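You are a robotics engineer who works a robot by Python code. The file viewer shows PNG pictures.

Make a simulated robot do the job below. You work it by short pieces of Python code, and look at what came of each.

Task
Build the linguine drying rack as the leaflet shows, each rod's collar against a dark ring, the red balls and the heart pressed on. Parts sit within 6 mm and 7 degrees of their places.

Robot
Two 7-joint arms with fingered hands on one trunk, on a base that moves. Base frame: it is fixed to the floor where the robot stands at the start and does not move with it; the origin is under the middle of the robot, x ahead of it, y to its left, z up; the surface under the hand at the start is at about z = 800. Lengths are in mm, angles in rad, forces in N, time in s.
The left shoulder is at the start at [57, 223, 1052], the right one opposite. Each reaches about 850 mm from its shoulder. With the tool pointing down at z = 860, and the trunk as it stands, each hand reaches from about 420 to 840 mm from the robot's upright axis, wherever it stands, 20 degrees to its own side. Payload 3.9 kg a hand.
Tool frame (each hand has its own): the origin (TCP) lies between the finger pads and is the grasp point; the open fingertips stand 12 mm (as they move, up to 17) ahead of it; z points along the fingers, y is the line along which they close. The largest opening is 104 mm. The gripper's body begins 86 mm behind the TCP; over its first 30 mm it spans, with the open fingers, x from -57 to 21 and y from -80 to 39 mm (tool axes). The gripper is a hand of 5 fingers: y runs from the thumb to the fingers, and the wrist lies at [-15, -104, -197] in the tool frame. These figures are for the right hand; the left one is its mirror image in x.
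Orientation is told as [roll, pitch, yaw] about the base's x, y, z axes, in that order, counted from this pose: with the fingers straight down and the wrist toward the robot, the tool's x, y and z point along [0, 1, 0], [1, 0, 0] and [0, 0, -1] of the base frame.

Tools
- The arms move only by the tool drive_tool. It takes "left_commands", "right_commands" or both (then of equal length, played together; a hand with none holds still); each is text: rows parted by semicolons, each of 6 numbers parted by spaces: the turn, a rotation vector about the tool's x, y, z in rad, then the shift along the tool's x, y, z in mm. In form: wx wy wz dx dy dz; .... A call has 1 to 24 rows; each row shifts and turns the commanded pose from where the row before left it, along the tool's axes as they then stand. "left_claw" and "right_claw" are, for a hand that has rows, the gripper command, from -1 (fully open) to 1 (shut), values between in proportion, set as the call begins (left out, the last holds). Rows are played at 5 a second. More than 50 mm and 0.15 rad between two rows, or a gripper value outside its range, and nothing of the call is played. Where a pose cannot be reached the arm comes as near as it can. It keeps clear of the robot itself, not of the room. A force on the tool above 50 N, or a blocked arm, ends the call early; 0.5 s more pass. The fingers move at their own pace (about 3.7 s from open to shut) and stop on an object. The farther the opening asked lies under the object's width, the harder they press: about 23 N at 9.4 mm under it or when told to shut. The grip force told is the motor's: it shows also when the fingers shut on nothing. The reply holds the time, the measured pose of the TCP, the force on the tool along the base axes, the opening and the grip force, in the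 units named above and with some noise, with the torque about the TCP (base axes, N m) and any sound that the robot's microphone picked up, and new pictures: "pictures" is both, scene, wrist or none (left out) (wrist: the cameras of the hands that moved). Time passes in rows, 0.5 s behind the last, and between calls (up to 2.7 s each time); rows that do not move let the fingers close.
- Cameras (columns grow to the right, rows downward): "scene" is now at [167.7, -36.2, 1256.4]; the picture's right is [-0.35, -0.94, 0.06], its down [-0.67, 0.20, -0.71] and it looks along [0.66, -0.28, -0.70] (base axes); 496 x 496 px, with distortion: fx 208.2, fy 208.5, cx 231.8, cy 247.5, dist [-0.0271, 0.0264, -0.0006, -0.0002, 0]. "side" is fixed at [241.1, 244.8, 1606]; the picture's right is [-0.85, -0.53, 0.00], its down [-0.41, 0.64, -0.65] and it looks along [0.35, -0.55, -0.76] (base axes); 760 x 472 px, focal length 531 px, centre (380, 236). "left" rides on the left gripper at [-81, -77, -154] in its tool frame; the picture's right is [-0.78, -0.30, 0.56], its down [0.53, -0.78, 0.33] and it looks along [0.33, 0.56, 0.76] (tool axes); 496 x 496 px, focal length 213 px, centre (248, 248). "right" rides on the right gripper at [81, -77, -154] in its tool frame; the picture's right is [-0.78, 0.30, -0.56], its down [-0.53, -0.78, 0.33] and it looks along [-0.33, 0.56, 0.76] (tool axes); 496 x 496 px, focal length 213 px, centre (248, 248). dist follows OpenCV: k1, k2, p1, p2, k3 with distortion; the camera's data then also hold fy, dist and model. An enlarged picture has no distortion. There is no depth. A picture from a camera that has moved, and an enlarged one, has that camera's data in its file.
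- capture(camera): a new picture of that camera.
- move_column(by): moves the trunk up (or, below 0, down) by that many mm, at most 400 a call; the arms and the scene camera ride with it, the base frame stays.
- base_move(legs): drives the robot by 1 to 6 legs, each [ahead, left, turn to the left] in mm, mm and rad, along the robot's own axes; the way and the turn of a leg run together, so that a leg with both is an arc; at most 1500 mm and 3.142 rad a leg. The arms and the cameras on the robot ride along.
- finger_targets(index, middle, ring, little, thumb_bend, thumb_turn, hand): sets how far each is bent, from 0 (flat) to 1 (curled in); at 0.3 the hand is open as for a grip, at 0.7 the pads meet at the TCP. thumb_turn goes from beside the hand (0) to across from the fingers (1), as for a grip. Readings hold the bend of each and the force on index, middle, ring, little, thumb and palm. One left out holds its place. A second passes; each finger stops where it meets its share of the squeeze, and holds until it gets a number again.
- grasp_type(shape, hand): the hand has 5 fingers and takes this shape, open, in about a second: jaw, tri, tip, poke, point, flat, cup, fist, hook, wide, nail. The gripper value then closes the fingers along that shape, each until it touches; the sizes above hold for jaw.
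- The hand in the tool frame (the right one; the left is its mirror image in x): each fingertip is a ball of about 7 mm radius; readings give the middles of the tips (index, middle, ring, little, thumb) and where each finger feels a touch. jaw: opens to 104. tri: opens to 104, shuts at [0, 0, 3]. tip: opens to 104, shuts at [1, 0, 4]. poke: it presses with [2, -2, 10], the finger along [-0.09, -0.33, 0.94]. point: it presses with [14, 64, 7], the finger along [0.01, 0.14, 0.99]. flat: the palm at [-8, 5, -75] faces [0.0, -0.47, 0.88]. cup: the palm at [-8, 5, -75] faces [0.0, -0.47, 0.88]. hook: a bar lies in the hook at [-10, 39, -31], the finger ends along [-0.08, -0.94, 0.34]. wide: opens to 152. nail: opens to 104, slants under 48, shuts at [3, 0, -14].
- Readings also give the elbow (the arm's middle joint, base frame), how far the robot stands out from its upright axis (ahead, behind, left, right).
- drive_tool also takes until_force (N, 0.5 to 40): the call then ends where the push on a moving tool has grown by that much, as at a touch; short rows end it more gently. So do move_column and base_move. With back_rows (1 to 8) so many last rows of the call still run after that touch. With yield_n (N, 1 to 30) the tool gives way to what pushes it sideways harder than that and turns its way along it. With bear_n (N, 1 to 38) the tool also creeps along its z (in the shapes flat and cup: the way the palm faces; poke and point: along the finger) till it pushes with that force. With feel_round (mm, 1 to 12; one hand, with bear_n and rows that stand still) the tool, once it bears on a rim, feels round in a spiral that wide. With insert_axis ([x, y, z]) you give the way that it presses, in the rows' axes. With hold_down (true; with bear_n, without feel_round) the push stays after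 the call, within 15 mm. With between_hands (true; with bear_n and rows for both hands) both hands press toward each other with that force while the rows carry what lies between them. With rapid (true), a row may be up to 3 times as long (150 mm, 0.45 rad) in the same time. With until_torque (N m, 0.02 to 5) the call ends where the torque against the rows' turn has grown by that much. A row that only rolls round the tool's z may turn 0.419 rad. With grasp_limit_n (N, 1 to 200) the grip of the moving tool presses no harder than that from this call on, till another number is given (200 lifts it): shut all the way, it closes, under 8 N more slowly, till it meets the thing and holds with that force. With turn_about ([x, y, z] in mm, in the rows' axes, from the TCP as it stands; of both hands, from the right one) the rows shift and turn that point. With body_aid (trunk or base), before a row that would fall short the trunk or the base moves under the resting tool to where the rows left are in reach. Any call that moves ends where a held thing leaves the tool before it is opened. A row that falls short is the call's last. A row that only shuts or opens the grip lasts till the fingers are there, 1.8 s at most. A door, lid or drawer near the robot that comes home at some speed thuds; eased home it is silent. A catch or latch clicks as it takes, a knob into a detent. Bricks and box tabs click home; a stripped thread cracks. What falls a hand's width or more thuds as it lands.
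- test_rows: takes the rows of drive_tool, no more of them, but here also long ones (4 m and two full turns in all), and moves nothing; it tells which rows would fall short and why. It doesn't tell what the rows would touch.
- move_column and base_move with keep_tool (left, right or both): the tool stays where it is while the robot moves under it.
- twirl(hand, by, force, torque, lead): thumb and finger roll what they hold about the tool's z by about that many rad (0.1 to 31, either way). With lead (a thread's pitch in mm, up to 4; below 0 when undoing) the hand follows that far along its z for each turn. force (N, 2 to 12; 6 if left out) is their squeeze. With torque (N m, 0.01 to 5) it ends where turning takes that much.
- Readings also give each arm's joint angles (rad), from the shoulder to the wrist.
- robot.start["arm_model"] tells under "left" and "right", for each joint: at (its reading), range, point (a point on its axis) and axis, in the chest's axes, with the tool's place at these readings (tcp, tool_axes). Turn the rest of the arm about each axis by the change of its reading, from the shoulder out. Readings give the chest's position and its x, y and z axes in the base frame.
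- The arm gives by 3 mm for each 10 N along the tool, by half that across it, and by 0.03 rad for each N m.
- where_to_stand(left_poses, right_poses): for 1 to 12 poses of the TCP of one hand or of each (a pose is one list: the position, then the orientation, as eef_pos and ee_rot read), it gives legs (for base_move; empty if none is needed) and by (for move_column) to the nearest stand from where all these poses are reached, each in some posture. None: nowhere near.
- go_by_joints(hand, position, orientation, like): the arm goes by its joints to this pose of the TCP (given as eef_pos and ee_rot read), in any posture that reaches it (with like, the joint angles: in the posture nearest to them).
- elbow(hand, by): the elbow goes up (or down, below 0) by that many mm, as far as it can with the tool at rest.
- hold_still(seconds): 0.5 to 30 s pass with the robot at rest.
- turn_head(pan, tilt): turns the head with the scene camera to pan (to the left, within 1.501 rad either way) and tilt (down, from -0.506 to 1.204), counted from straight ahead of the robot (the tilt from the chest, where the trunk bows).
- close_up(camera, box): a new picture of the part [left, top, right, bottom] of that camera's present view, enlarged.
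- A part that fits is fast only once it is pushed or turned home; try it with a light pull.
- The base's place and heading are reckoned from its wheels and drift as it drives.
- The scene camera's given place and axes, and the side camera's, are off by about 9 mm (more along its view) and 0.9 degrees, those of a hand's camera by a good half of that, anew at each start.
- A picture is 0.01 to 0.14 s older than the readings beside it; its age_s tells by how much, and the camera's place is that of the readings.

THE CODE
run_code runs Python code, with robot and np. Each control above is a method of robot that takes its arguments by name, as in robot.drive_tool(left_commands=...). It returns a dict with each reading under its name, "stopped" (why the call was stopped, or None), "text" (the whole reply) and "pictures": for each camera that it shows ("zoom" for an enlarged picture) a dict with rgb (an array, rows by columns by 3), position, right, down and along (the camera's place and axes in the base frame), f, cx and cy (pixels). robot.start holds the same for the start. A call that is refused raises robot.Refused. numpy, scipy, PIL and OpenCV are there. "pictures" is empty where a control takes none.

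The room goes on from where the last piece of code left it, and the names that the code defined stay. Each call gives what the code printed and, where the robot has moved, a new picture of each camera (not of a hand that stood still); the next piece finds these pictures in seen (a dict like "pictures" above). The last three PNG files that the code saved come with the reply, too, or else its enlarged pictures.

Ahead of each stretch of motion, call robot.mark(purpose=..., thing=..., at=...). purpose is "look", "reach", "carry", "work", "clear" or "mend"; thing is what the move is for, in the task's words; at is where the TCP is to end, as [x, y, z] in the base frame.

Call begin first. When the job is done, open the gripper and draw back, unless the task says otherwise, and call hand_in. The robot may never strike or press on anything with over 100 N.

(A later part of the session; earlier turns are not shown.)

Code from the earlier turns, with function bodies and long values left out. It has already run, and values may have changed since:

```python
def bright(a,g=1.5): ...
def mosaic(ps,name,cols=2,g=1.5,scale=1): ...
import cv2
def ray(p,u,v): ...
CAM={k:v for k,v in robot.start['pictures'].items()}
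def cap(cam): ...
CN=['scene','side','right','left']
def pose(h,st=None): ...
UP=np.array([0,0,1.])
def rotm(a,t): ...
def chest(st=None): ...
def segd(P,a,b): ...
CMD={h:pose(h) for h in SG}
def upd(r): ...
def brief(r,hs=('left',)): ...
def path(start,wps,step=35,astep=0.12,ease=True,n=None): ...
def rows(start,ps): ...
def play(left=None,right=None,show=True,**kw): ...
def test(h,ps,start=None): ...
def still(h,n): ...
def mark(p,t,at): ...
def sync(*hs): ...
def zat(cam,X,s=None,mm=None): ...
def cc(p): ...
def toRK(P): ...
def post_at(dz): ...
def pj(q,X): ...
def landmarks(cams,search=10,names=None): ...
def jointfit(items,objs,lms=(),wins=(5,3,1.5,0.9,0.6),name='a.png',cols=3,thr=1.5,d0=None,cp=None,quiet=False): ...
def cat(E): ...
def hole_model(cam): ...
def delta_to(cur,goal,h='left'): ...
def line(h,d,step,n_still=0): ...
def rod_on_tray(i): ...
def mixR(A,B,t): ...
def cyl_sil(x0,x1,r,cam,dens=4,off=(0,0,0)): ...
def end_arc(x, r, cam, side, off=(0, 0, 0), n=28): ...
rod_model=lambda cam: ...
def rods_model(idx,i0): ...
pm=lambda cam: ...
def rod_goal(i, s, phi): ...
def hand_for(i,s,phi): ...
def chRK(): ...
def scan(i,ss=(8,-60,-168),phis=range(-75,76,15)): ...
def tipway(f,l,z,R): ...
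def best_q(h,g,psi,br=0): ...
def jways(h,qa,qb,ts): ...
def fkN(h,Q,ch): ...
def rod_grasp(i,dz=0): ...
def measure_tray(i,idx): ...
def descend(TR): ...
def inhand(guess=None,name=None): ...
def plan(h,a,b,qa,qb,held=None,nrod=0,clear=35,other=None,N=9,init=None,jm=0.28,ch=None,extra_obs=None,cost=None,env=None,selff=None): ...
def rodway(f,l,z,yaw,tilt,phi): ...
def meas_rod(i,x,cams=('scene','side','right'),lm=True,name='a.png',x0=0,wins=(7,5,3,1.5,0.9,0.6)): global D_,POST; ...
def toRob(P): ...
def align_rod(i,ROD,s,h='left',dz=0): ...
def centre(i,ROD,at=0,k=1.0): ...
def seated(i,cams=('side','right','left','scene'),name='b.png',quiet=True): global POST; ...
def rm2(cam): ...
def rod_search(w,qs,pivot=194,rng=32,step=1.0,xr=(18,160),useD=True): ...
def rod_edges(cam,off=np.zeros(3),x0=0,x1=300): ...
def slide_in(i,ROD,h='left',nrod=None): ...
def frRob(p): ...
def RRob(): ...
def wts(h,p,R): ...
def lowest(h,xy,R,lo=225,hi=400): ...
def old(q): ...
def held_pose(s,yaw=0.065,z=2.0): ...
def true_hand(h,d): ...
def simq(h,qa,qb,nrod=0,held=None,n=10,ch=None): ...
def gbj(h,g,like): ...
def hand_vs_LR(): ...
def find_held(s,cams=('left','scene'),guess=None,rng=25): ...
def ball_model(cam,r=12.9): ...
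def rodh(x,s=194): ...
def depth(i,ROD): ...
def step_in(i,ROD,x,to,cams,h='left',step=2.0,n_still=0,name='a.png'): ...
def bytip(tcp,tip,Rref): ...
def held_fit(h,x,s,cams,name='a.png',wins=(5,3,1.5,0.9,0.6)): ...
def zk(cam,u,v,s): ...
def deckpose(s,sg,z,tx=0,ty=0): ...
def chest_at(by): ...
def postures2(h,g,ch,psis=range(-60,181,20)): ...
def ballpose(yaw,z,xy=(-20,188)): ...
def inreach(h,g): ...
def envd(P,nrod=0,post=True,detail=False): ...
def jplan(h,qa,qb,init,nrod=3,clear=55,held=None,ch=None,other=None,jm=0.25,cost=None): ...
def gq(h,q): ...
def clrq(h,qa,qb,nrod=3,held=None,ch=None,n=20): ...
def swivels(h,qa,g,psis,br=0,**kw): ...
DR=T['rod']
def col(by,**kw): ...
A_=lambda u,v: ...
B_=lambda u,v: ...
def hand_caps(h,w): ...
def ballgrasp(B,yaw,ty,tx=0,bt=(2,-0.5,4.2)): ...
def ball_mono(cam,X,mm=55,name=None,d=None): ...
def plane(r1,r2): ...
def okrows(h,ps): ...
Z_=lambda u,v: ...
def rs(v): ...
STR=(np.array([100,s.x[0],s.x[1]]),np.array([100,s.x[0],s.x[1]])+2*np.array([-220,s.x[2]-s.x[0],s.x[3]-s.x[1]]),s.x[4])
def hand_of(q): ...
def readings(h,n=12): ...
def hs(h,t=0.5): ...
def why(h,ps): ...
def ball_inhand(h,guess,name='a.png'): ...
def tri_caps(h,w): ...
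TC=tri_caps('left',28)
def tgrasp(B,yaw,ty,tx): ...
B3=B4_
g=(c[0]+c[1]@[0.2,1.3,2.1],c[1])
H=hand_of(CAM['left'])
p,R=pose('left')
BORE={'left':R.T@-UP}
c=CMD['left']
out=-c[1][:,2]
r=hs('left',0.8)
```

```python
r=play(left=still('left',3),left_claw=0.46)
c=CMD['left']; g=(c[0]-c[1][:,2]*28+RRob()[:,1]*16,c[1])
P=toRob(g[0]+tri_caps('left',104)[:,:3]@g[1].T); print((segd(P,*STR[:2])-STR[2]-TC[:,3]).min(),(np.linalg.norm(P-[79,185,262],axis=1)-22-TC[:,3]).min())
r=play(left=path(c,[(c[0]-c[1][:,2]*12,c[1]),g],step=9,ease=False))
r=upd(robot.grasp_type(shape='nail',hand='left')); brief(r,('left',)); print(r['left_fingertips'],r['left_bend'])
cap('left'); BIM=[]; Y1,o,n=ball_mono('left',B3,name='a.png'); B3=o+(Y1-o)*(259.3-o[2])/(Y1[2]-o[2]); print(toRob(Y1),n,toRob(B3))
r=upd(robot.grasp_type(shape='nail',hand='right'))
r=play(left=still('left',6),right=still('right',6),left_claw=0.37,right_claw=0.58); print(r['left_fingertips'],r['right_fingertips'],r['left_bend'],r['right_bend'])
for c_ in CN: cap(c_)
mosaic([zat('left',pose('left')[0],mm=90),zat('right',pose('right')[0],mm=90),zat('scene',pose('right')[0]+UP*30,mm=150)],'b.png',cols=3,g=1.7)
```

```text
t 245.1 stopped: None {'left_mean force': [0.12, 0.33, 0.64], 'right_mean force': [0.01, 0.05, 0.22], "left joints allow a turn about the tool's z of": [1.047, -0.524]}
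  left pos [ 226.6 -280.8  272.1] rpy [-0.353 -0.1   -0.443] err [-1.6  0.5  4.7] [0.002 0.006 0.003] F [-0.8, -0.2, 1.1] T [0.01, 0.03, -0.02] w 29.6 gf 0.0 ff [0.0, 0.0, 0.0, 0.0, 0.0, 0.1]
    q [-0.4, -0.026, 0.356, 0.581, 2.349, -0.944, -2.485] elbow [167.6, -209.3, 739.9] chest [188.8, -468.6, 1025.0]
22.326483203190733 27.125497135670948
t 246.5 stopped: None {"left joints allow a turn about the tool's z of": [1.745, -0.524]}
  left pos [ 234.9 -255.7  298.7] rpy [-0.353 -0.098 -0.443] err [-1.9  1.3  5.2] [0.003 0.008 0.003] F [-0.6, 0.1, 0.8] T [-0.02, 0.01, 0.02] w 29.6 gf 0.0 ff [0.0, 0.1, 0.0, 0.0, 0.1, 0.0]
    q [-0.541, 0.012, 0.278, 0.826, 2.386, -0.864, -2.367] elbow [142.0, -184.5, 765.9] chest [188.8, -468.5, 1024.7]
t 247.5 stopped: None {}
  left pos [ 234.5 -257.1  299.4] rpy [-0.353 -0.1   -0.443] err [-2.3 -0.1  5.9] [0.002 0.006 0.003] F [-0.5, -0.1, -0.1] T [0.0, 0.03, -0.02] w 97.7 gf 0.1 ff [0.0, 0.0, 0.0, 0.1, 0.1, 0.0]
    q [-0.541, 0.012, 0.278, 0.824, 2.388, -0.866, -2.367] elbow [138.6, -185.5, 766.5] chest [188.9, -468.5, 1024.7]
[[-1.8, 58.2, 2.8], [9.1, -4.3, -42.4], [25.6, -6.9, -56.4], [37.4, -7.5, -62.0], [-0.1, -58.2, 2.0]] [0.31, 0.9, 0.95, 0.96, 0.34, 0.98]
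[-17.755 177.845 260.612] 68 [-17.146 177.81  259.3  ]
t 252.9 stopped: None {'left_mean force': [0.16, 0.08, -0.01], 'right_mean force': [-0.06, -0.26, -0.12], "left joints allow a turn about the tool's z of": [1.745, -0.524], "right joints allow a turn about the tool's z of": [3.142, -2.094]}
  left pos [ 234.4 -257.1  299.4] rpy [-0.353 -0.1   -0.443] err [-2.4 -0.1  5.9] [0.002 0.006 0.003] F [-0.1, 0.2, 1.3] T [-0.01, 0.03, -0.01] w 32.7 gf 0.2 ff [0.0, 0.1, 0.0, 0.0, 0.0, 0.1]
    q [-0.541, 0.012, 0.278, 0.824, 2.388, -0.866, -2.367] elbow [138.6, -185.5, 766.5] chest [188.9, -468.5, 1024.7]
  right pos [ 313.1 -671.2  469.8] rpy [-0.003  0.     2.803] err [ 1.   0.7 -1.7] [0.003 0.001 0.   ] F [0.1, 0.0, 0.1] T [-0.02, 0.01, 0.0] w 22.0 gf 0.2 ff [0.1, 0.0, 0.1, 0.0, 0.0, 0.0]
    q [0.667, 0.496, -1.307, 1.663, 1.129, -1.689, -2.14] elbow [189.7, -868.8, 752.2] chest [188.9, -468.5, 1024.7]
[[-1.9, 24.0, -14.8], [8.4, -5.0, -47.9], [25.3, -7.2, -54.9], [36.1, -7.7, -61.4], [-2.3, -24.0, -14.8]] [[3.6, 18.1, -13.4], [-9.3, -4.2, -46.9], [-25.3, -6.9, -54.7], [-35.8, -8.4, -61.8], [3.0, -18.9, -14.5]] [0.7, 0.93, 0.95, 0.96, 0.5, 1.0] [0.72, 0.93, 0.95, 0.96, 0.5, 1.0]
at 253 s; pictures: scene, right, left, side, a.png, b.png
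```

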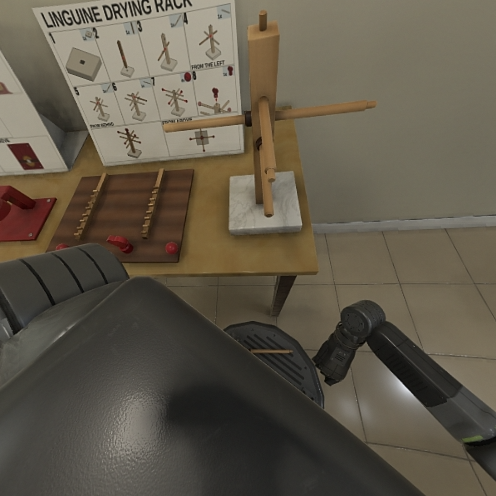

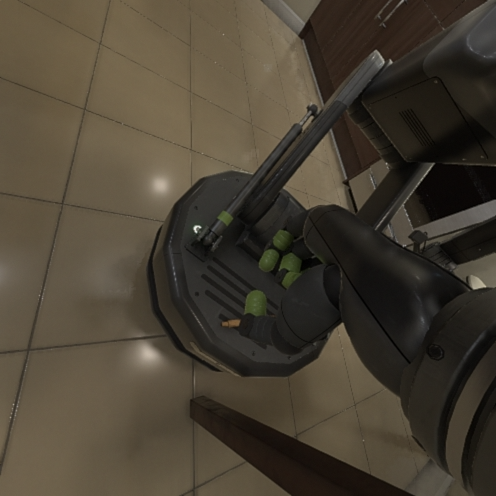

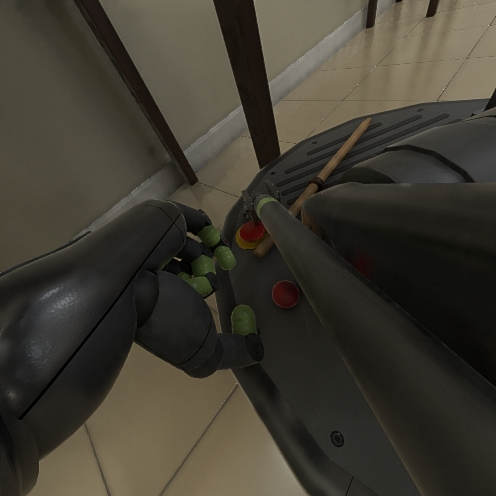

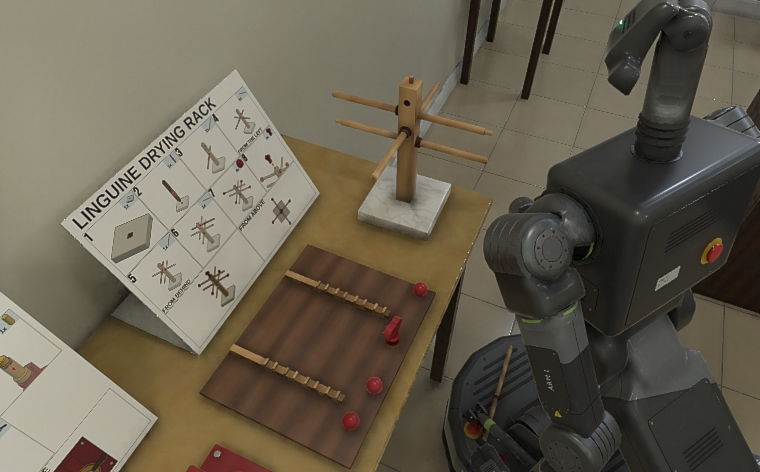

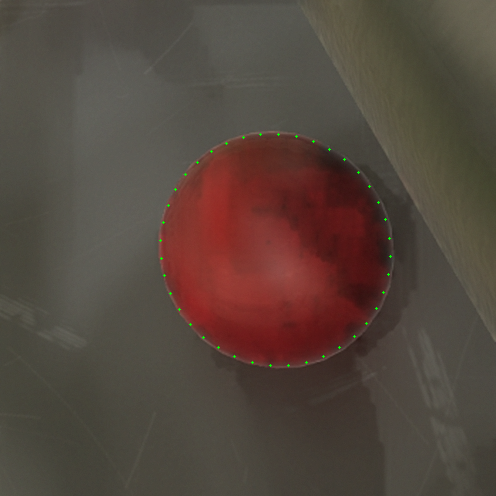

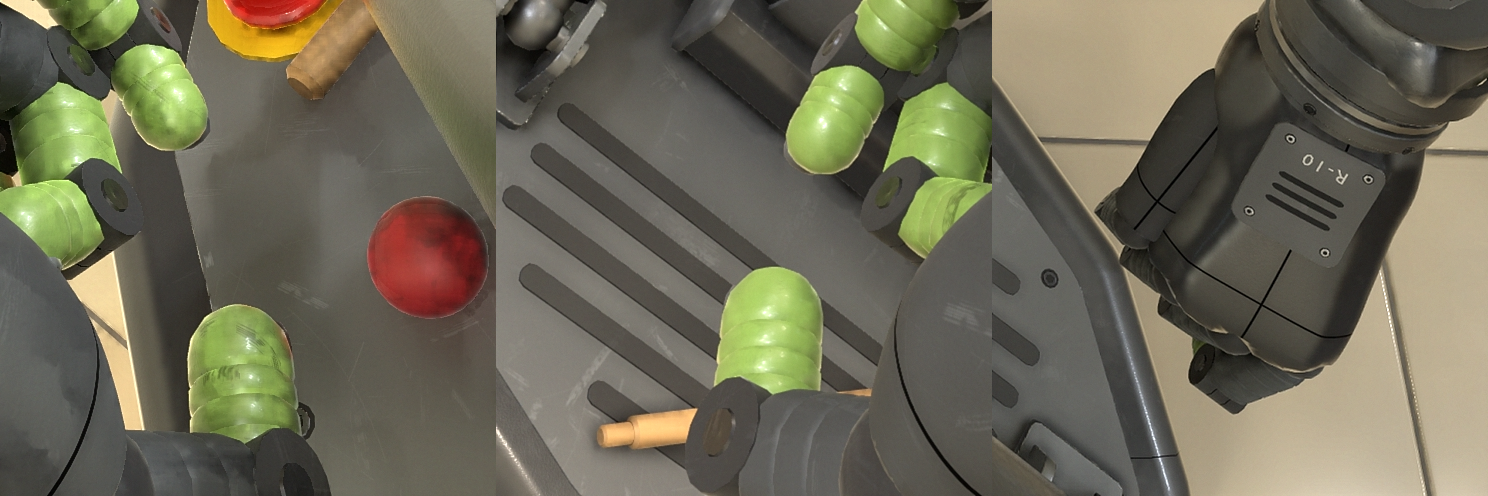

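```python
def limit_z(h,g,lo=-12,hi=16):
    # least rise at which a plain single row is reached (the test forgives about 3 mm, which is added back)
    while hi-lo>0.3:
        m=(lo+hi)/2
        if okrows(h,[(g[0]+UP*m,g[1])]): hi=m
        else: lo=m
    return hi+3
def nail_caps(h,w):
    C=tri_caps('left',w); o=w/2+7.5
    for k,pts,rr in ((0,[[-12,16,-85],[-9,o+26,-55],[-5,o+19,-27],[-2.3,o,-14.5]],[12,10,9,7]),(15,[[9,16,-85],[9,26,-36],[9,0,-25],[8,-5,-48]],[12,10,9,7]),(60,[[0,-35,-90],[0,-o-20,-62],[-1,-o-21,-27],[-2.3,-o,-14.5]],[18,14,10,7.5])):
        pts=np.array(pts,float); C[k:k+15]=[np.r_[pts[i]+(pts[i+1]-pts[i])*t,rr[i]+(rr[i+1]-rr[i])*t] for i in range(3) for t in np.linspace(0,1,5)]
    return C*[1 if h=='left' else -1,1,1,1]
NC=nail_caps('left',33); sync('left','right'); tp=np.array([[-2.1,24,-14.8],[-2.1,-24,-14.8]])
for a_ in ((-5,0,0),(-5,-0.3,0),(-5,-0.4,0),(-5,-0.45,0),(-5,-0.5,0),(-5,-0.55,0),(-5,-0.62,0),(-5,-0.45,-0.05),(-5,-0.45,0.05),(-10,-0.5,0)):
    G=ballgrasp(B3+(RRob()[:,1]*20 if a_[1]==0 else 0),*a_,bt=(-2.3,0,-13)); dz=limit_z('left',G); G=(G[0]+UP*dz,G[1])
    P=toRob(G[0]+NC[:,:3]@G[1].T); ds=segd(P,*STR[:2])-STR[2]-NC[:,3]
    print(a_,'dz %.1f'%dz,(G[0]+tp@G[1].T)[:,2].round(1),'strut',ds[:-2].min().round(1),ds[:-2].argmin(),'cam',ds[-2].round(),P[-2].round())
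```

```text
(-5, 0, 0) dz 0.6 [261.7 261.7] strut 3.7 0 cam 7.0 [-107.  124.  409.]
(-5, -0.3, 0) dz 0.6 [261.6 261.6] strut -0.7 4 cam 8.0 [-103.  151.  426.]
(-5, -0.4, 0) dz 1.1 [261.9 261.9] strut 3.3 4 cam 12.0 [-101.  168.  429.]
(-5, -0.45, 0) dz 1.1 [261.9 261.9] strut 5.3 4 cam 15.0 [-101.  176.  430.]
(-5, -0.5, 0) dz 4.3 [265.1 265.1] strut 6.7 4 cam 21.0 [-100.  185.  434.]
(-5, -0.55, 0) dz 10.0 [270.8 270.8] strut 6.8 6 cam 30.0 [-99. 193. 439.]
(-5, -0.62, 0) dz 19.0 [279.6 279.6] strut 6.0 8 cam 43.0 [-98. 205. 447.]
(-5, -0.45, -0.05) dz 6.1 [268.  265.8] strut 5.2 6 cam 12.0 [-108.  175.  431.]
(-5, -0.45, 0.05) dz 1.5 [261.3 263.4] strut 4.4 4 cam 22.0 [-93. 177. 434.]
(-10, -0.5, 0) dz 2.2 [262.9 262.9] strut 2.7 4 cam 23.0 [-99. 192. 431.]
at 253 s; pictures: scene, side
```

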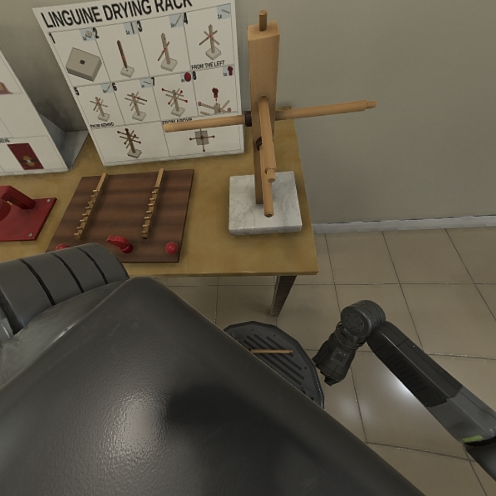

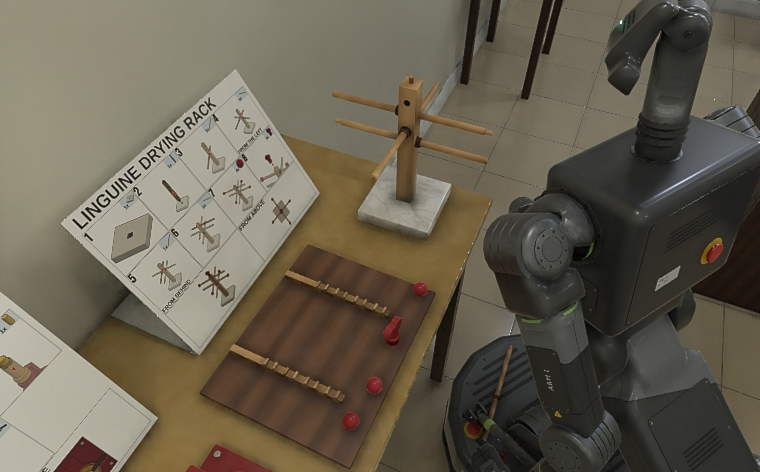

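```python
NB=(-2.5,0,-12.2)
G=ballgrasp(B3,-4,-0.42,0.005,bt=NB); g1=(G[0]-G[1][:,2]*24+RRob()[:,1]*7,G[1])
mark('mend','red ball',G[0])
r=play(left=path(CMD['left'],[g1],step=8,ease=False))
cap('left'); H=hand_of(CAM['left']); BIM=[]; Y1,o,n=ball_mono('left',B3,name='a.png'); B4_=o+(Y1-o)*(259.3-o[2])/(Y1[2]-o[2]); print(toRob(Y1),n,toRob(B4_),(B4_-H[0])@H[1],(Y1-H[0])@H[1])
```

```text
t 254.3 stopped: None {"left joints allow a turn about the tool's z of": [0.698, -0.873]}
  left pos [ 232.9 -272.4  269.5] rpy [-0.416  0.003 -0.52 ] err [1.3 1.3 0.4] [ 0.003 -0.003  0.001] F [-0.8, -0.4, -0.3] T [-0.03, -0.02, 0.03] w 32.7 gf 0.0 ff [0.0, 0.0, 0.0, 0.0, 0.1, 0.0]
    q [-0.426, 0.065, 0.187, 0.695, 2.302, -0.81, -2.267] elbow [173.6, -184.1, 742.0] chest [189.1, -468.6, 1024.7]
[-17.299 178.684 260.457] 84 [-16.836 178.643 259.3  ] [-11.407  -0.891  14.021] [-11.867  -1.357  12.961]
at 254 s; pictures: scene, left, side, a.png
```

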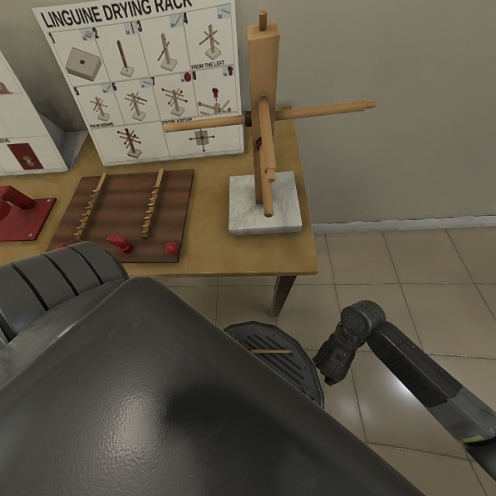

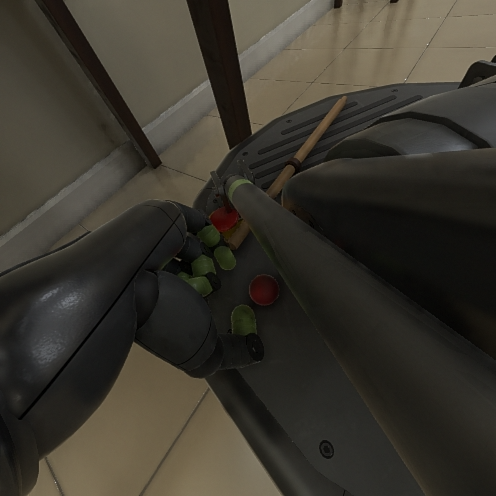

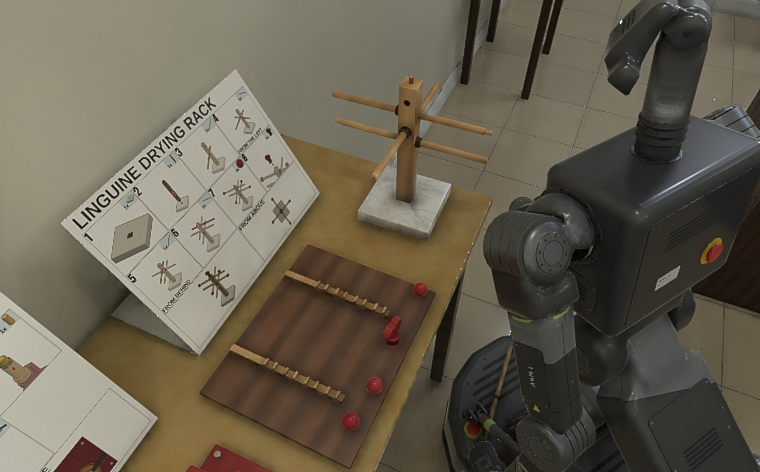

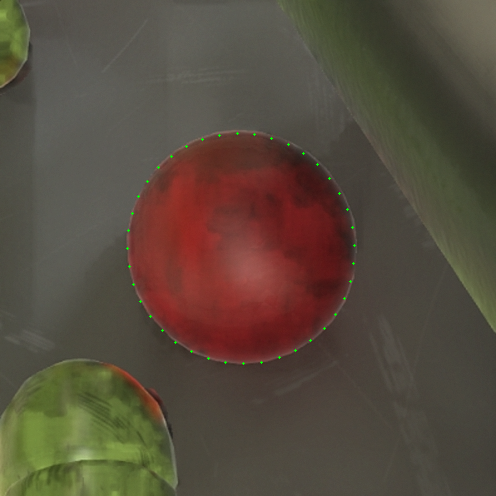

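```python
def overlay(cam,X,mm,sph,g=1.6):
    q=zat(cam,X,mm=mm); Q=cc(q); I=bright(q['rgb'],g).copy()
    for Y,r_ in sph:
        for a in pj(Q,Y+ball_model(Q['position']-Y,r_)[0]): cv2.circle(I,(int(a[0]),int(a[1])),1,(0,255,255),-1)
    return I
I1=overlay('left',H[0]+H[1]@[-2,0,-14],75,[(H[0]+H[1]@[-2.5,s*23.6,-14.5],7) for s in (1,-1)])
c=CMD['left']; g=(c[0]+c[1]@(np.array([-11.6,-1.1,13.5])-NB),c[1]); dz=limit_z('left',g); print('limit dz',dz)
g=(g[0]-g[1][:,2]*max(dz,-0.5)/0.91,g[1])
r=play(left=path(c,[(g[0]-g[1][:,2]*15,g[1]),g],step=4.5,ease=False)+[g],until_force=3)
cap('left'); H=hand_of(CAM['left']); p,R=pose('left'); B3=(B4_+Y1)/2; print((B3-H[0])@H[1],(B3-p)@R,(p+np.array(r['left_fingertips'])@R.T)[:,2])
mosaic([I1,overlay('left',H[0]+H[1]@[-2,0,-14],75,[(H[0]+H[1]@[-2.5,s*23.6,-14.5],7) for s in (1,-1)]+[(B3,13)])],'b.png',g=1)
```

```text
limit dz -2.0
t 256.2 stopped: None {"left joints allow a turn about the tool's z of": [0.0, 0.0]}
  left pos [ 222.3 -287.4  247.6] rpy [-0.416  0.003 -0.519] err [ 1.2  2.2 -1.2] [ 0.003 -0.003  0.002] F [0.0, -0.7, 0.8] T [0.04, -0.01, -0.02] w 32.7 gf 0.1 ff [0.1, 0.0, 0.0, 0.0, 0.1, 0.0]
    q [-0.271, 0.044, 0.248, 0.386, 2.327, -0.913, -2.435] elbow [207.3, -208.7, 719.1] chest [189.2, -468.7, 1024.6]
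[ -2.425   1.904 -13.835] [ -1.964   1.747 -12.561] [261.833 288.035 287.615 289.198 262.139]
at 256 s; pictures: scene, left, side, b.png
```

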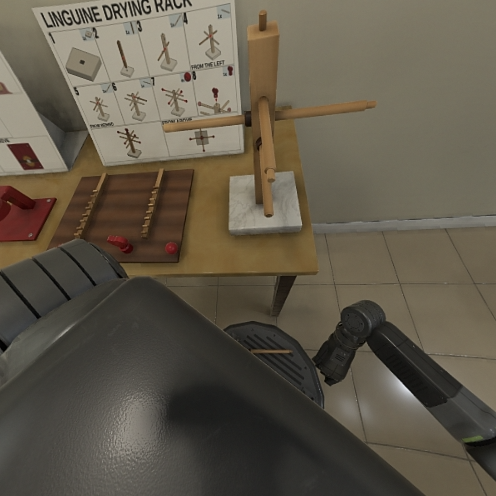

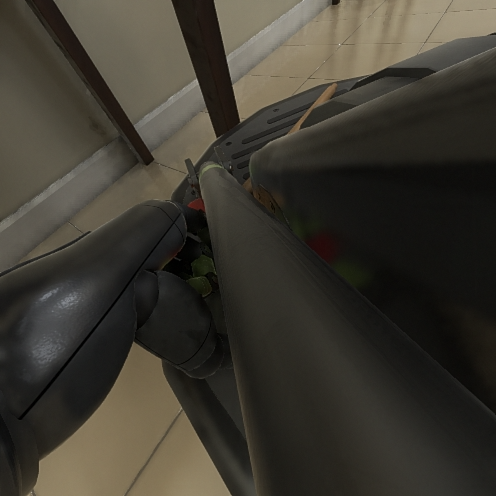

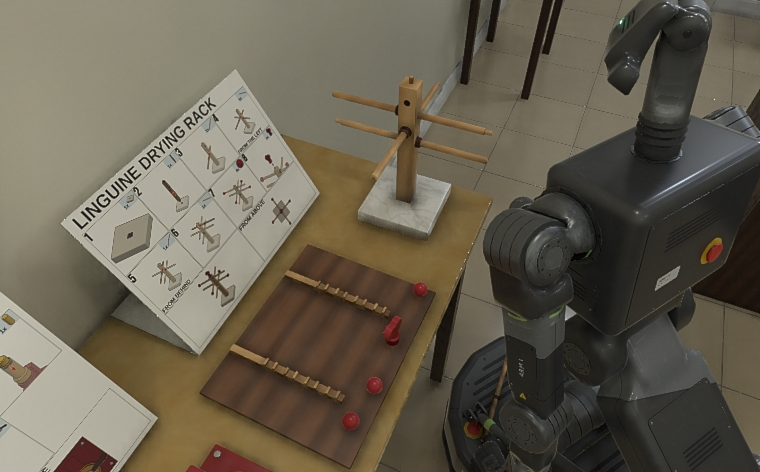

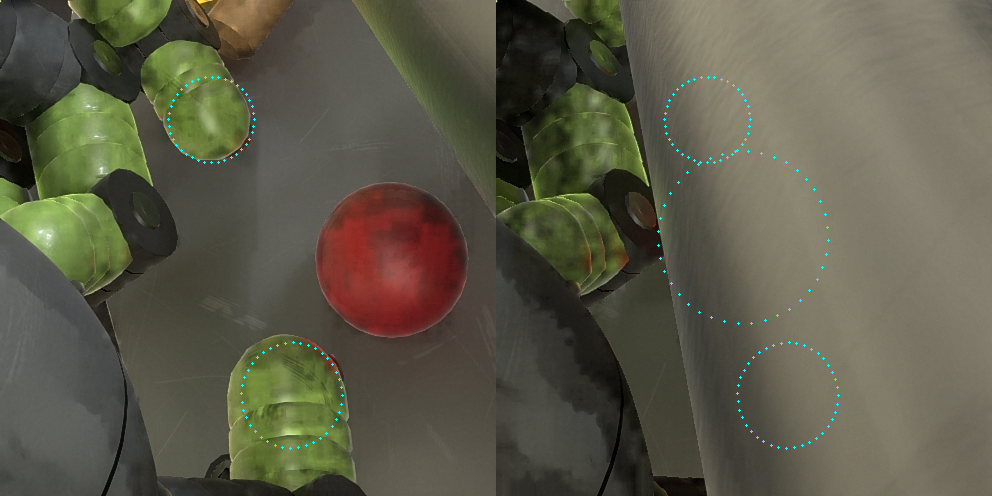

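```python
c=CMD['left']; g=(c[0]+c[1]@[0,1.0,0],c[1])
r=play(left=[g]*5,left_claw=1,grasp_limit_n=7); print(r['left_fingertips'],r.get('left_touch'))
p,R=pose('left'); BORE={'left':R.T@-UP}; print(BORE)
```

```text
t 257.7 stopped: None {'left_mean force': [0.34, 0.21, 0.3], 'left_touch': [[-2.3, 12.3, -12.3], None, None, None, [-3.2, -12.8, -12.2]], 'right_mean force': [-0.24, 0.07, 0.17], "left joints allow a turn about the tool's z of": [0.175, -0.175]}
  left pos [ 223.2 -288.1  248. ] rpy [-0.418  0.004 -0.519] err [ 1.2  2.  -0.8] [ 0.001 -0.001  0.002] F [-0.8, -0.2, 0.8] T [-0.03, 0.02, 0.01] w 19.8 gf 7.4 ff [6.7, 0.0, 0.0, 0.1, 7.1, 0.0]
    q [-0.279, 0.04, 0.244, 0.408, 2.323, -0.902, -2.424] elbow [209.9, -208.7, 718.7] chest [189.1, -468.7, 1024.7]
[[-2.4, 17.2, -13.4], [8.8, -3.9, -53.1], [24.4, -6.4, -61.0], [35.4, -6.6, -66.7], [-3.2, -18.2, -15.8]] [[-2.3, 12.3, -12.3], None, None, None, [-3.2, -12.8, -12.2]]
{'left': array([0.406, 0.004, 0.914])}
at 258 s; pictures: scene, left, side
```

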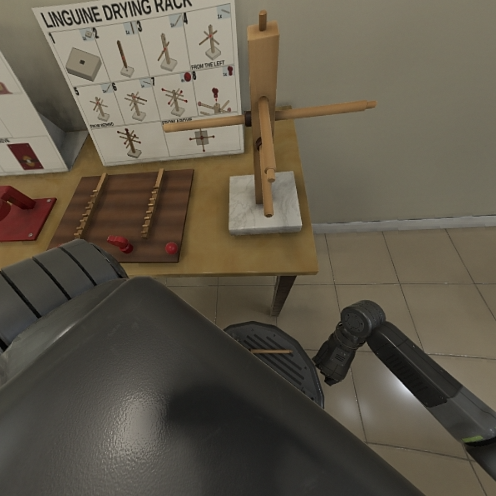

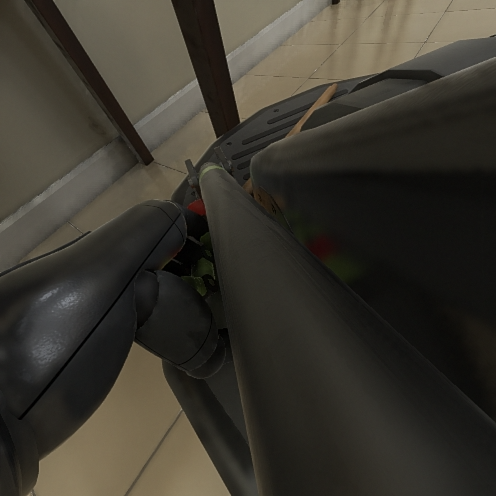

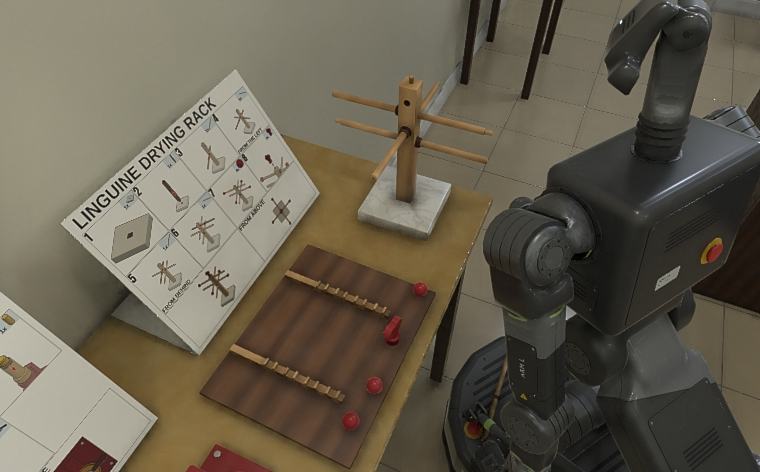

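```python
c=CMD['left']; out=-c[1][:,2]
r=play(left=[(c[0]+out*k,c[1]) for k in (0.7,1.7,3,4.5,6,6)]); print(r['left_fingertips'],r.get('left_touch'))
```

```text
t 259.2 stopped: None {'left_touch': [[-1.1, 12.2, -11.2], None, None, None, [-2.2, -12.8, -10.6]], "left joints allow a turn about the tool's z of": [0.175, -0.698]}
  left pos [ 226.7 -287.   253. ] rpy [-0.418  0.004 -0.519] err [ 3.4  1.  -1.3] [ 0.001 -0.001  0.002] F [-0.2, 1.1, -0.3] T [0.05, -0.01, 0.01] w 19.3 gf 7.0 ff [6.2, 0.1, 0.0, 0.1, 6.0, 0.0]
    q [-0.333, 0.037, 0.229, 0.518, 2.307, -0.862, -2.37] elbow [192.6, -204.3, 727.7] chest [189.1, -468.7, 1024.7]
[[-2.4, 17.2, -13.4], [8.7, -2.2, -59.3], [25.4, -5.3, -65.0], [36.8, -6.5, -69.9], [-3.0, -18.3, -15.1]] [[-1.1, 12.2, -11.2], None, None, None, [-2.2, -12.8, -10.6]]
at 259 s; pictures: scene, left, side
```

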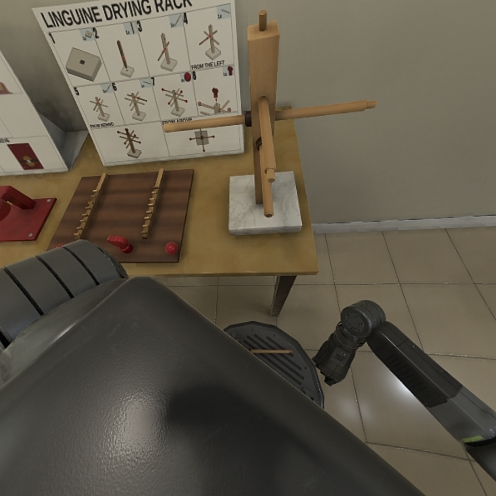

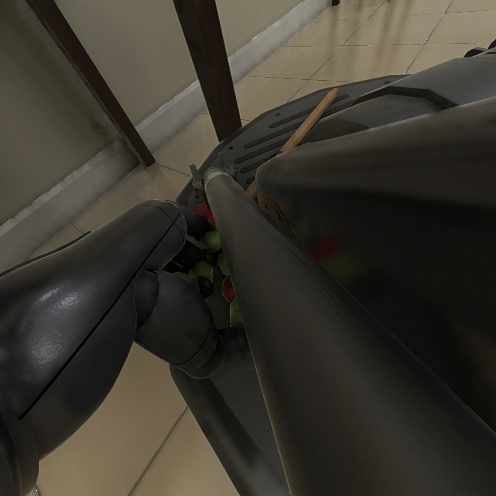

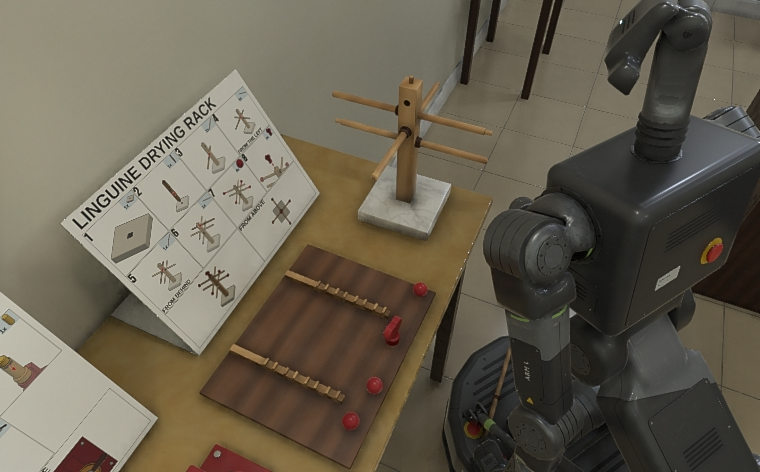

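```python
c=CMD['left']; g=(c[0]+out*7+RRob()[:,1]*9,c[1])
r=play(left=path(c,[g],step=2.5,ease=False)); print(r['left_fingertips'],r.get('left_touch'))
BIM=[]; bl_=ball_inhand('left',[-1,0,-10])
r=hs('left',1.5); bl_=ball_inhand('left',bl_)
```

```text
t 260.7 stopped: None {'left_touch': [[-1.0, 11.9, -10.8], None, None, None, [-2.4, -13.3, -11.5]], "left joints allow a turn about the tool's z of": [0.349, -0.873]}
  left pos [ 230.9 -275.9  260.1] rpy [-0.418  0.002 -0.519] err [ 2.3  1.6 -0.6] [ 0.    -0.003  0.002] F [0.0, 0.0, 0.6] T [-0.02, 0.01, -0.02] w 19.3 gf 7.1 ff [6.2, 0.0, 0.1, 0.1, 6.0, 0.0]
    q [-0.368, 0.052, 0.222, 0.586, 2.295, -0.85, -2.32] elbow [186.1, -196.8, 734.5] chest [189.1, -468.6, 1024.7]
[[-2.4, 17.2, -13.4], [8.7, -2.2, -59.3], [25.4, -5.3, -65.0], [36.8, -6.5, -69.9], [-3.0, -18.3, -15.1]] [[-1.0, 11.9, -10.8], None, None, None, [-2.4, -13.3, -11.5]]
ball in hand [ -3.92  -1.27 -13.54] 67 on y=0: [ -2.53   0.   -11.15]
t 262.2 stopped: None {'left_mean force': [-0.13, 0.07, 0.07], 'left_touch': [[-0.8, 11.6, -11.2], None, None, None, [-2.4, -13.4, -10.9]], 'right_mean force': [-0.12, -0.02, -0.1]}
  left pos [ 230.4 -275.8  260. ] rpy [-0.418  0.004 -0.519] err [ 1.8  1.7 -0.7] [ 0.001 -0.001  0.002] F [0.0, -1.1, -0.6] T [0.01, -0.02, 0.03] w 19.3 gf 7.3 ff [6.2, 0.0, 0.1, 0.0, 6.0, 0.1]
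    q [-0.368, 0.052, 0.222, 0.585, 2.295, -0.85, -2.321] elbow [186.1, -196.8, 734.5] chest [189.1, -468.6, 1024.7]
[[-2.4, 17.2, -13.4], [8.7, -2.2, -59.3], [25.4, -5.3, -65.0], [36.8, -6.5, -69.9], [-3.0, -18.3, -15.1]]
ball in hand [ -3.83  -1.12 -13.36] 64 on y=0: [ -2.6    0.   -11.26]
at 262 s; pictures: scene, left, side, a.png
```

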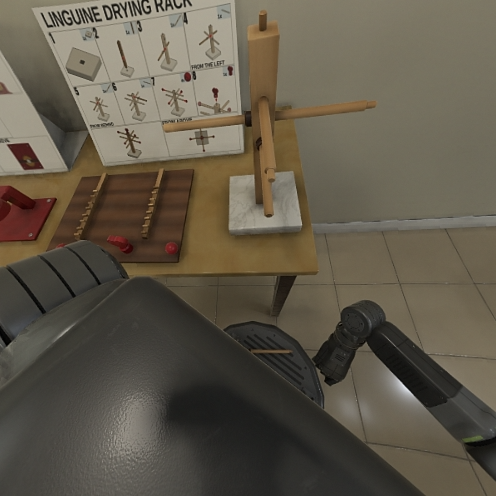

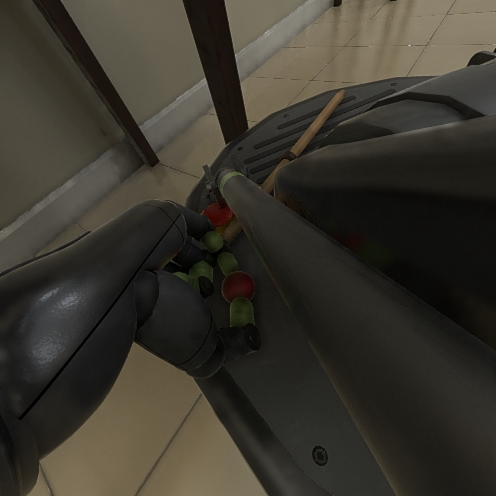

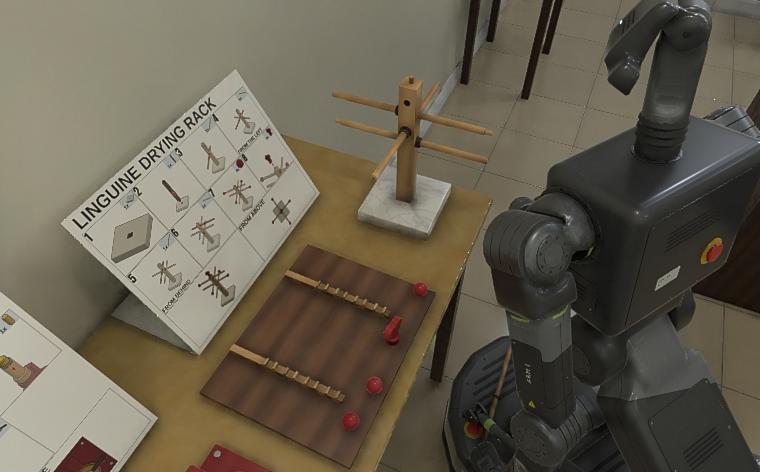

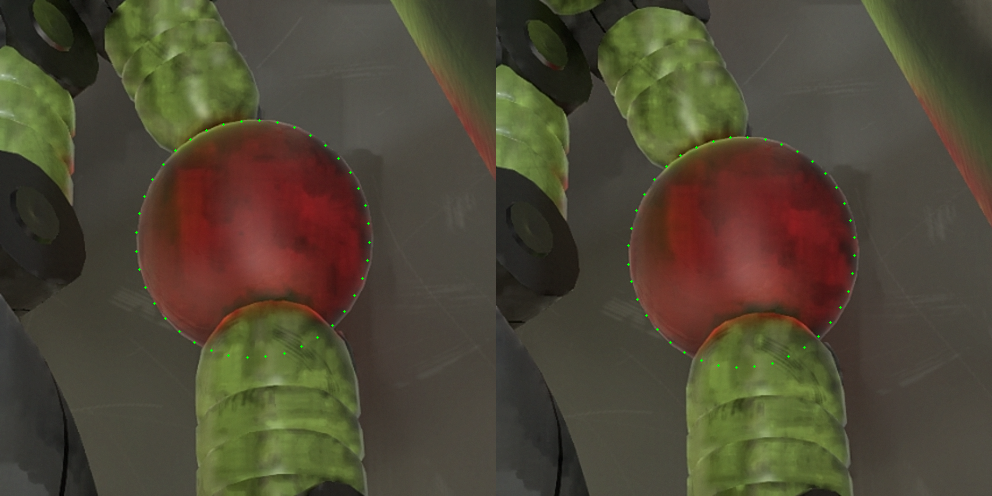

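```python
H=hand_of(CAM['left']); o,d=ray(cc(CAM['left']),206,286); o=(o-H[0])@H[1]; d=d@H[1]; print('middle DIP',o+d*(1-o[0])/d[0])
c=CMD['left']; g=(frRob([-15,215,405]),c[1])
pl=path(c,[(c[0]+out*30+RRob()[:,1]*12,c[1]),g],step=22); test('left',pl)
mark('mend','red ball',g[0]); r=play(left=pl); print(r.get('left_touch'))
def chest_z(z):
    b=np.interp(-z,[-1251,-1150,-1056.5,-1025,-951,-886],[0.004,0.02,0.168,0.213,0.39,0.53]); return frRob([-28+282*np.sin(b),0,z]),RRob()@rotm([0,1,0],b)
tipR=toRob(DR[0])*[1,1,0]; ex=RRob().T@DR[1][:,0]; ex[2]=0; ex/=np.linalg.norm(ex)
for z in (945,925): postures2('right',deckpose(156,-1,247.5),chest_z(z),range(30,91,20))
```

```text
middle DIP [  1.     -4.    -44.105]
every row is in reach
t 264.4 stopped: None {'left_touch': [[-0.2, 12.1, -10.8], None, None, None, [-2.7, -12.7, -10.0]], "left joints allow a turn about the tool's z of": [5.585, -1.92]}
  left pos [ 244.8 -252.4  404.7] rpy [-0.418  0.004 -0.519] err [ 1.7  1.2 -0.3] [ 0.001 -0.001  0.002] F [0.5, 0.2, 0.3] T [-0.02, -0.01, 0.03] w 19.3 gf 7.2 ff [6.0, 0.0, 0.0, 0.0, 6.1, 0.0]
    q [-0.923, 0.194, 0.087, 1.529, 2.255, -0.529, -1.897] elbow [98.4, -104.8, 865.3] chest [190.8, -469.8, 1024.3]
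[[-0.2, 12.1, -10.8], None, None, None, [-2.7, -12.7, -10.0]]
wrist [195. 144. 445.] RK [-203.   69.  445.]
30 [ 0.48 -0.36 -1.33  0.61  0.4  -1.49 -2.55] 0.04 | [-2.75  1.49  0.59] 0.04 rob [144. -89. 632.] RK [-379.  -92.  632.]
50 [ 0.58 -0.35 -1.62  0.61  0.72 -1.43 -2.46] 0.05 | [-2.42  1.43  0.68] 0.05 rob [169. -92. 634.] RK [-359. -109.  634.]
70 [ 0.68 -0.37 -1.92  0.61  1.04 -1.35 -2.39] 0.03 | [-2.1   1.35  0.75] 0.03 rob [194. -87. 642.] RK [-336. -119.  642.]
90 [ 0.78 -0.42 -2.22  0.61  1.36 -1.25 -2.35] -0.02 | [-1.78  1.25  0.79] -0.02 rob [214. -75. 653.] RK [-313. -121.  653.]
wrist [195. 144. 445.] RK [-203.   69.  445.]
30 [ 0.47 -0.29 -1.32  0.81  0.36 -1.6  -2.5 ] 0.11 | [-2.78  1.6   0.64] 0.09 rob [ 141. -110.  601.] RK [-393. -108.  601.]
50 [ 0.61 -0.28 -1.61  0.81  0.68 -1.53 -2.38] 0.12 | [-2.46  1.53  0.76] 0.12 rob [ 177. -114.  603.] RK [-366. -132.  603.]
70 [ 0.74 -0.3  -1.89  0.81  0.99 -1.42 -2.28] 0.10 | [-2.15  1.42  0.86] 0.10 rob [ 212. -108.  613.] RK [-334. -146.  613.]
90 [ 0.87 -0.36 -2.18  0.81  1.3  -1.29 -2.22] 0.04 | [-1.84  1.29  0.92] 0.04 rob [240. -92. 629.] RK [-302. -150.  629.]
at 264 s; pictures: scene, left, side
```

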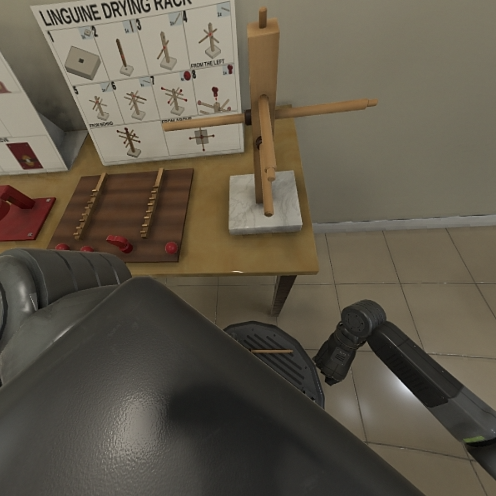

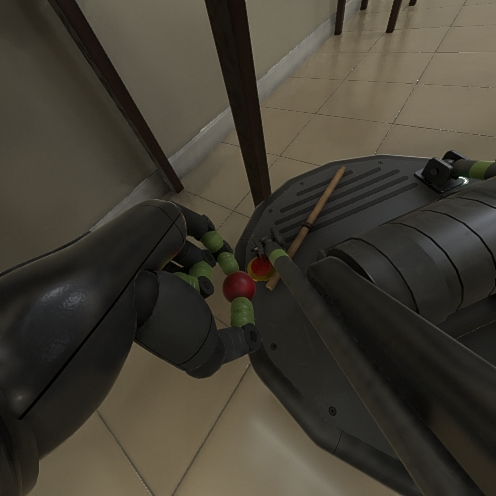

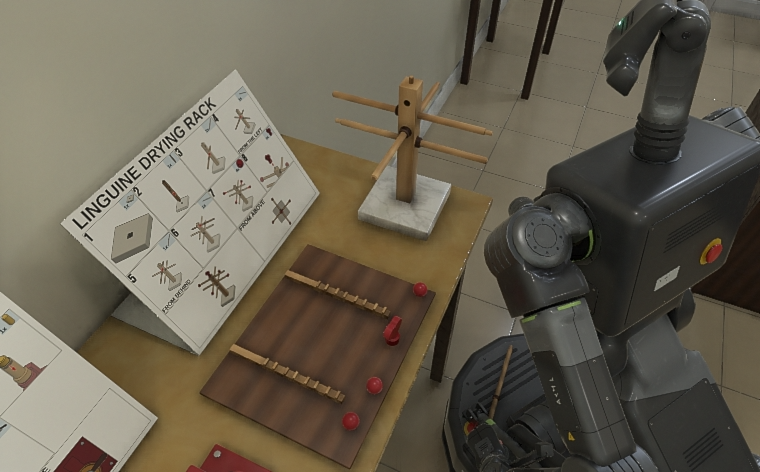

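```python
for c_ in CN: cap(c_)
qs_=cc(CAM['side']); ch=chest(); sc=cc(CAM['scene'])['position']; print('scene cam',toRob(sc),(sc-ch[0])@ch[1])
def onchest(uv,axis,val):
    o,d=ray(qs_,*uv); o=(o-ch[0])@ch[1]; d=d@ch[1]; return o+d*(val-o[axis])/d[axis]
for y in (130,150): print('corner',onchest((548,175),1,y))
PT={'cam':(sc-ch[0])@ch[1],'chin':onchest((622,92),1,40),'corner':onchest((548,175),1,140)*[1,0.84,1]}; print(PT)
for z in (1024,975,950,925,900):
    c2=chest_z(z); print(z,{k:(toRK(c2[0]+c2[1]@v).round().tolist(),int(envd(toRK(c2[0]+c2[1]@v)[None],3)[0])) for k,v in PT.items()})
```

```text
scene cam [ 149.111   44.959 1196.562] [ 77.707  47.871 193.327]
corner [ 99.836 130.     57.194]
corner [ 81.548 150.     74.547]
{'cam': array([ 77.707,  47.871, 193.327]), 'chin': array([ 64.732,  40.   , 172.664]), 'corner': array([ 90.692, 117.6  ,  65.871])}
1024 {'cam': ([-296.0, 17.0, 1196.0], 201), 'chin': ([-314.0, 20.0, 1179.0], 202), 'corner': ([-268.0, 82.0, 1069.0], 132)}
975 {'cam': ([-254.0, -12.0, 1132.0], 125), 'chin': ([-274.0, -8.0, 1117.0], 131), 'corner': ([-238.0, 62.0, 1008.0], 97)}
950 {'cam': ([-233.0, -27.0, 1099.0], 91), 'chin': ([-254.0, -22.0, 1085.0], 100), 'corner': ([-224.0, 52.0, 976.0], 83)}
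925 {'cam': ([-216.0, -39.0, 1066.0], 66), 'chin': ([-237.0, -34.0, 1053.0], 78), 'corner': ([-211.0, 43.0, 945.0], 75)}
900 {'cam': ([-199.0, -51.0, 1032.0], 57), 'chin': ([-220.0, -45.0, 1021.0], 71), 'corner': ([-199.0, 35.0, 914.0], 82)}
at 264 s; pictures: none, as the robot has not moved
```

```python
mark('mend','fourth rod',deckpose(156,-1,247.5)[0])
r=upd(robot.turn_head(pan=-0.1,tilt=0.93))
r=col(-92); print(r.get('left_touch'))
cap('scene'); print(toRK(cc(CAM['scene'])['position']))
```

```text
t 267.6 stopped: None {'left_touch': [[-0.3, 12.0, -11.8], None, None, None, [-3.1, -13.7, -10.2]]}
  left pos [ 244.4 -252.8  313.2] rpy [-0.418  0.002 -0.519] err [0. 0. 0.] [0. 0. 0.] F [-0.9, -0.9, 0.5] T [-0.01, -0.01, 0.01] w 19.3 gf 7.1 ff [6.2, 0.0, 0.0, 0.1, 6.3, 0.0]
    q [-0.75, -0.15, 0.492, 1.522, 1.826, -0.925, -1.791] elbow [89.5, -214.5, 749.8] chest [236.4, -490.5, 917.0]
  right pos [ 314.6 -672.1  379. ] rpy [-0.001  0.     2.803] err [0. 0. 0.] [0. 0. 0.] F [-0.3, -0.7, -0.7] T [0.0, 0.03, -0.02] w 22.0 gf 0.1 ff [0.1, 0.0, 0.0, 0.1, 0.0, 0.0]
    q [0.789, 0.559, -1.33, 1.862, 1.098, -1.703, -2.005] elbow [205.5, -900.2, 635.6] chest [236.4, -490.5, 917.0]
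chest rob [ 81.785  -1.332 917.   ] bow 0.399 stands out [392.0, 458.0, 378.0, 448.0] [-54.0, 338.0]
left [-14.186 216.28  313.2  ] [(97, 'table', 0), (133, 'tray', 0), (148, 'heart', 0)]
right [ 231.06  -130.988  379.   ] [(90, 'leg', 21), (122, 'table', 21), (251, 'base', 21)]
[[-0.3, 12.0, -11.8], None, None, None, [-3.1, -13.7, -10.2]]
[-249.567  -83.765 1058.594]
at 268 s; pictures: scene, right, left, side
```

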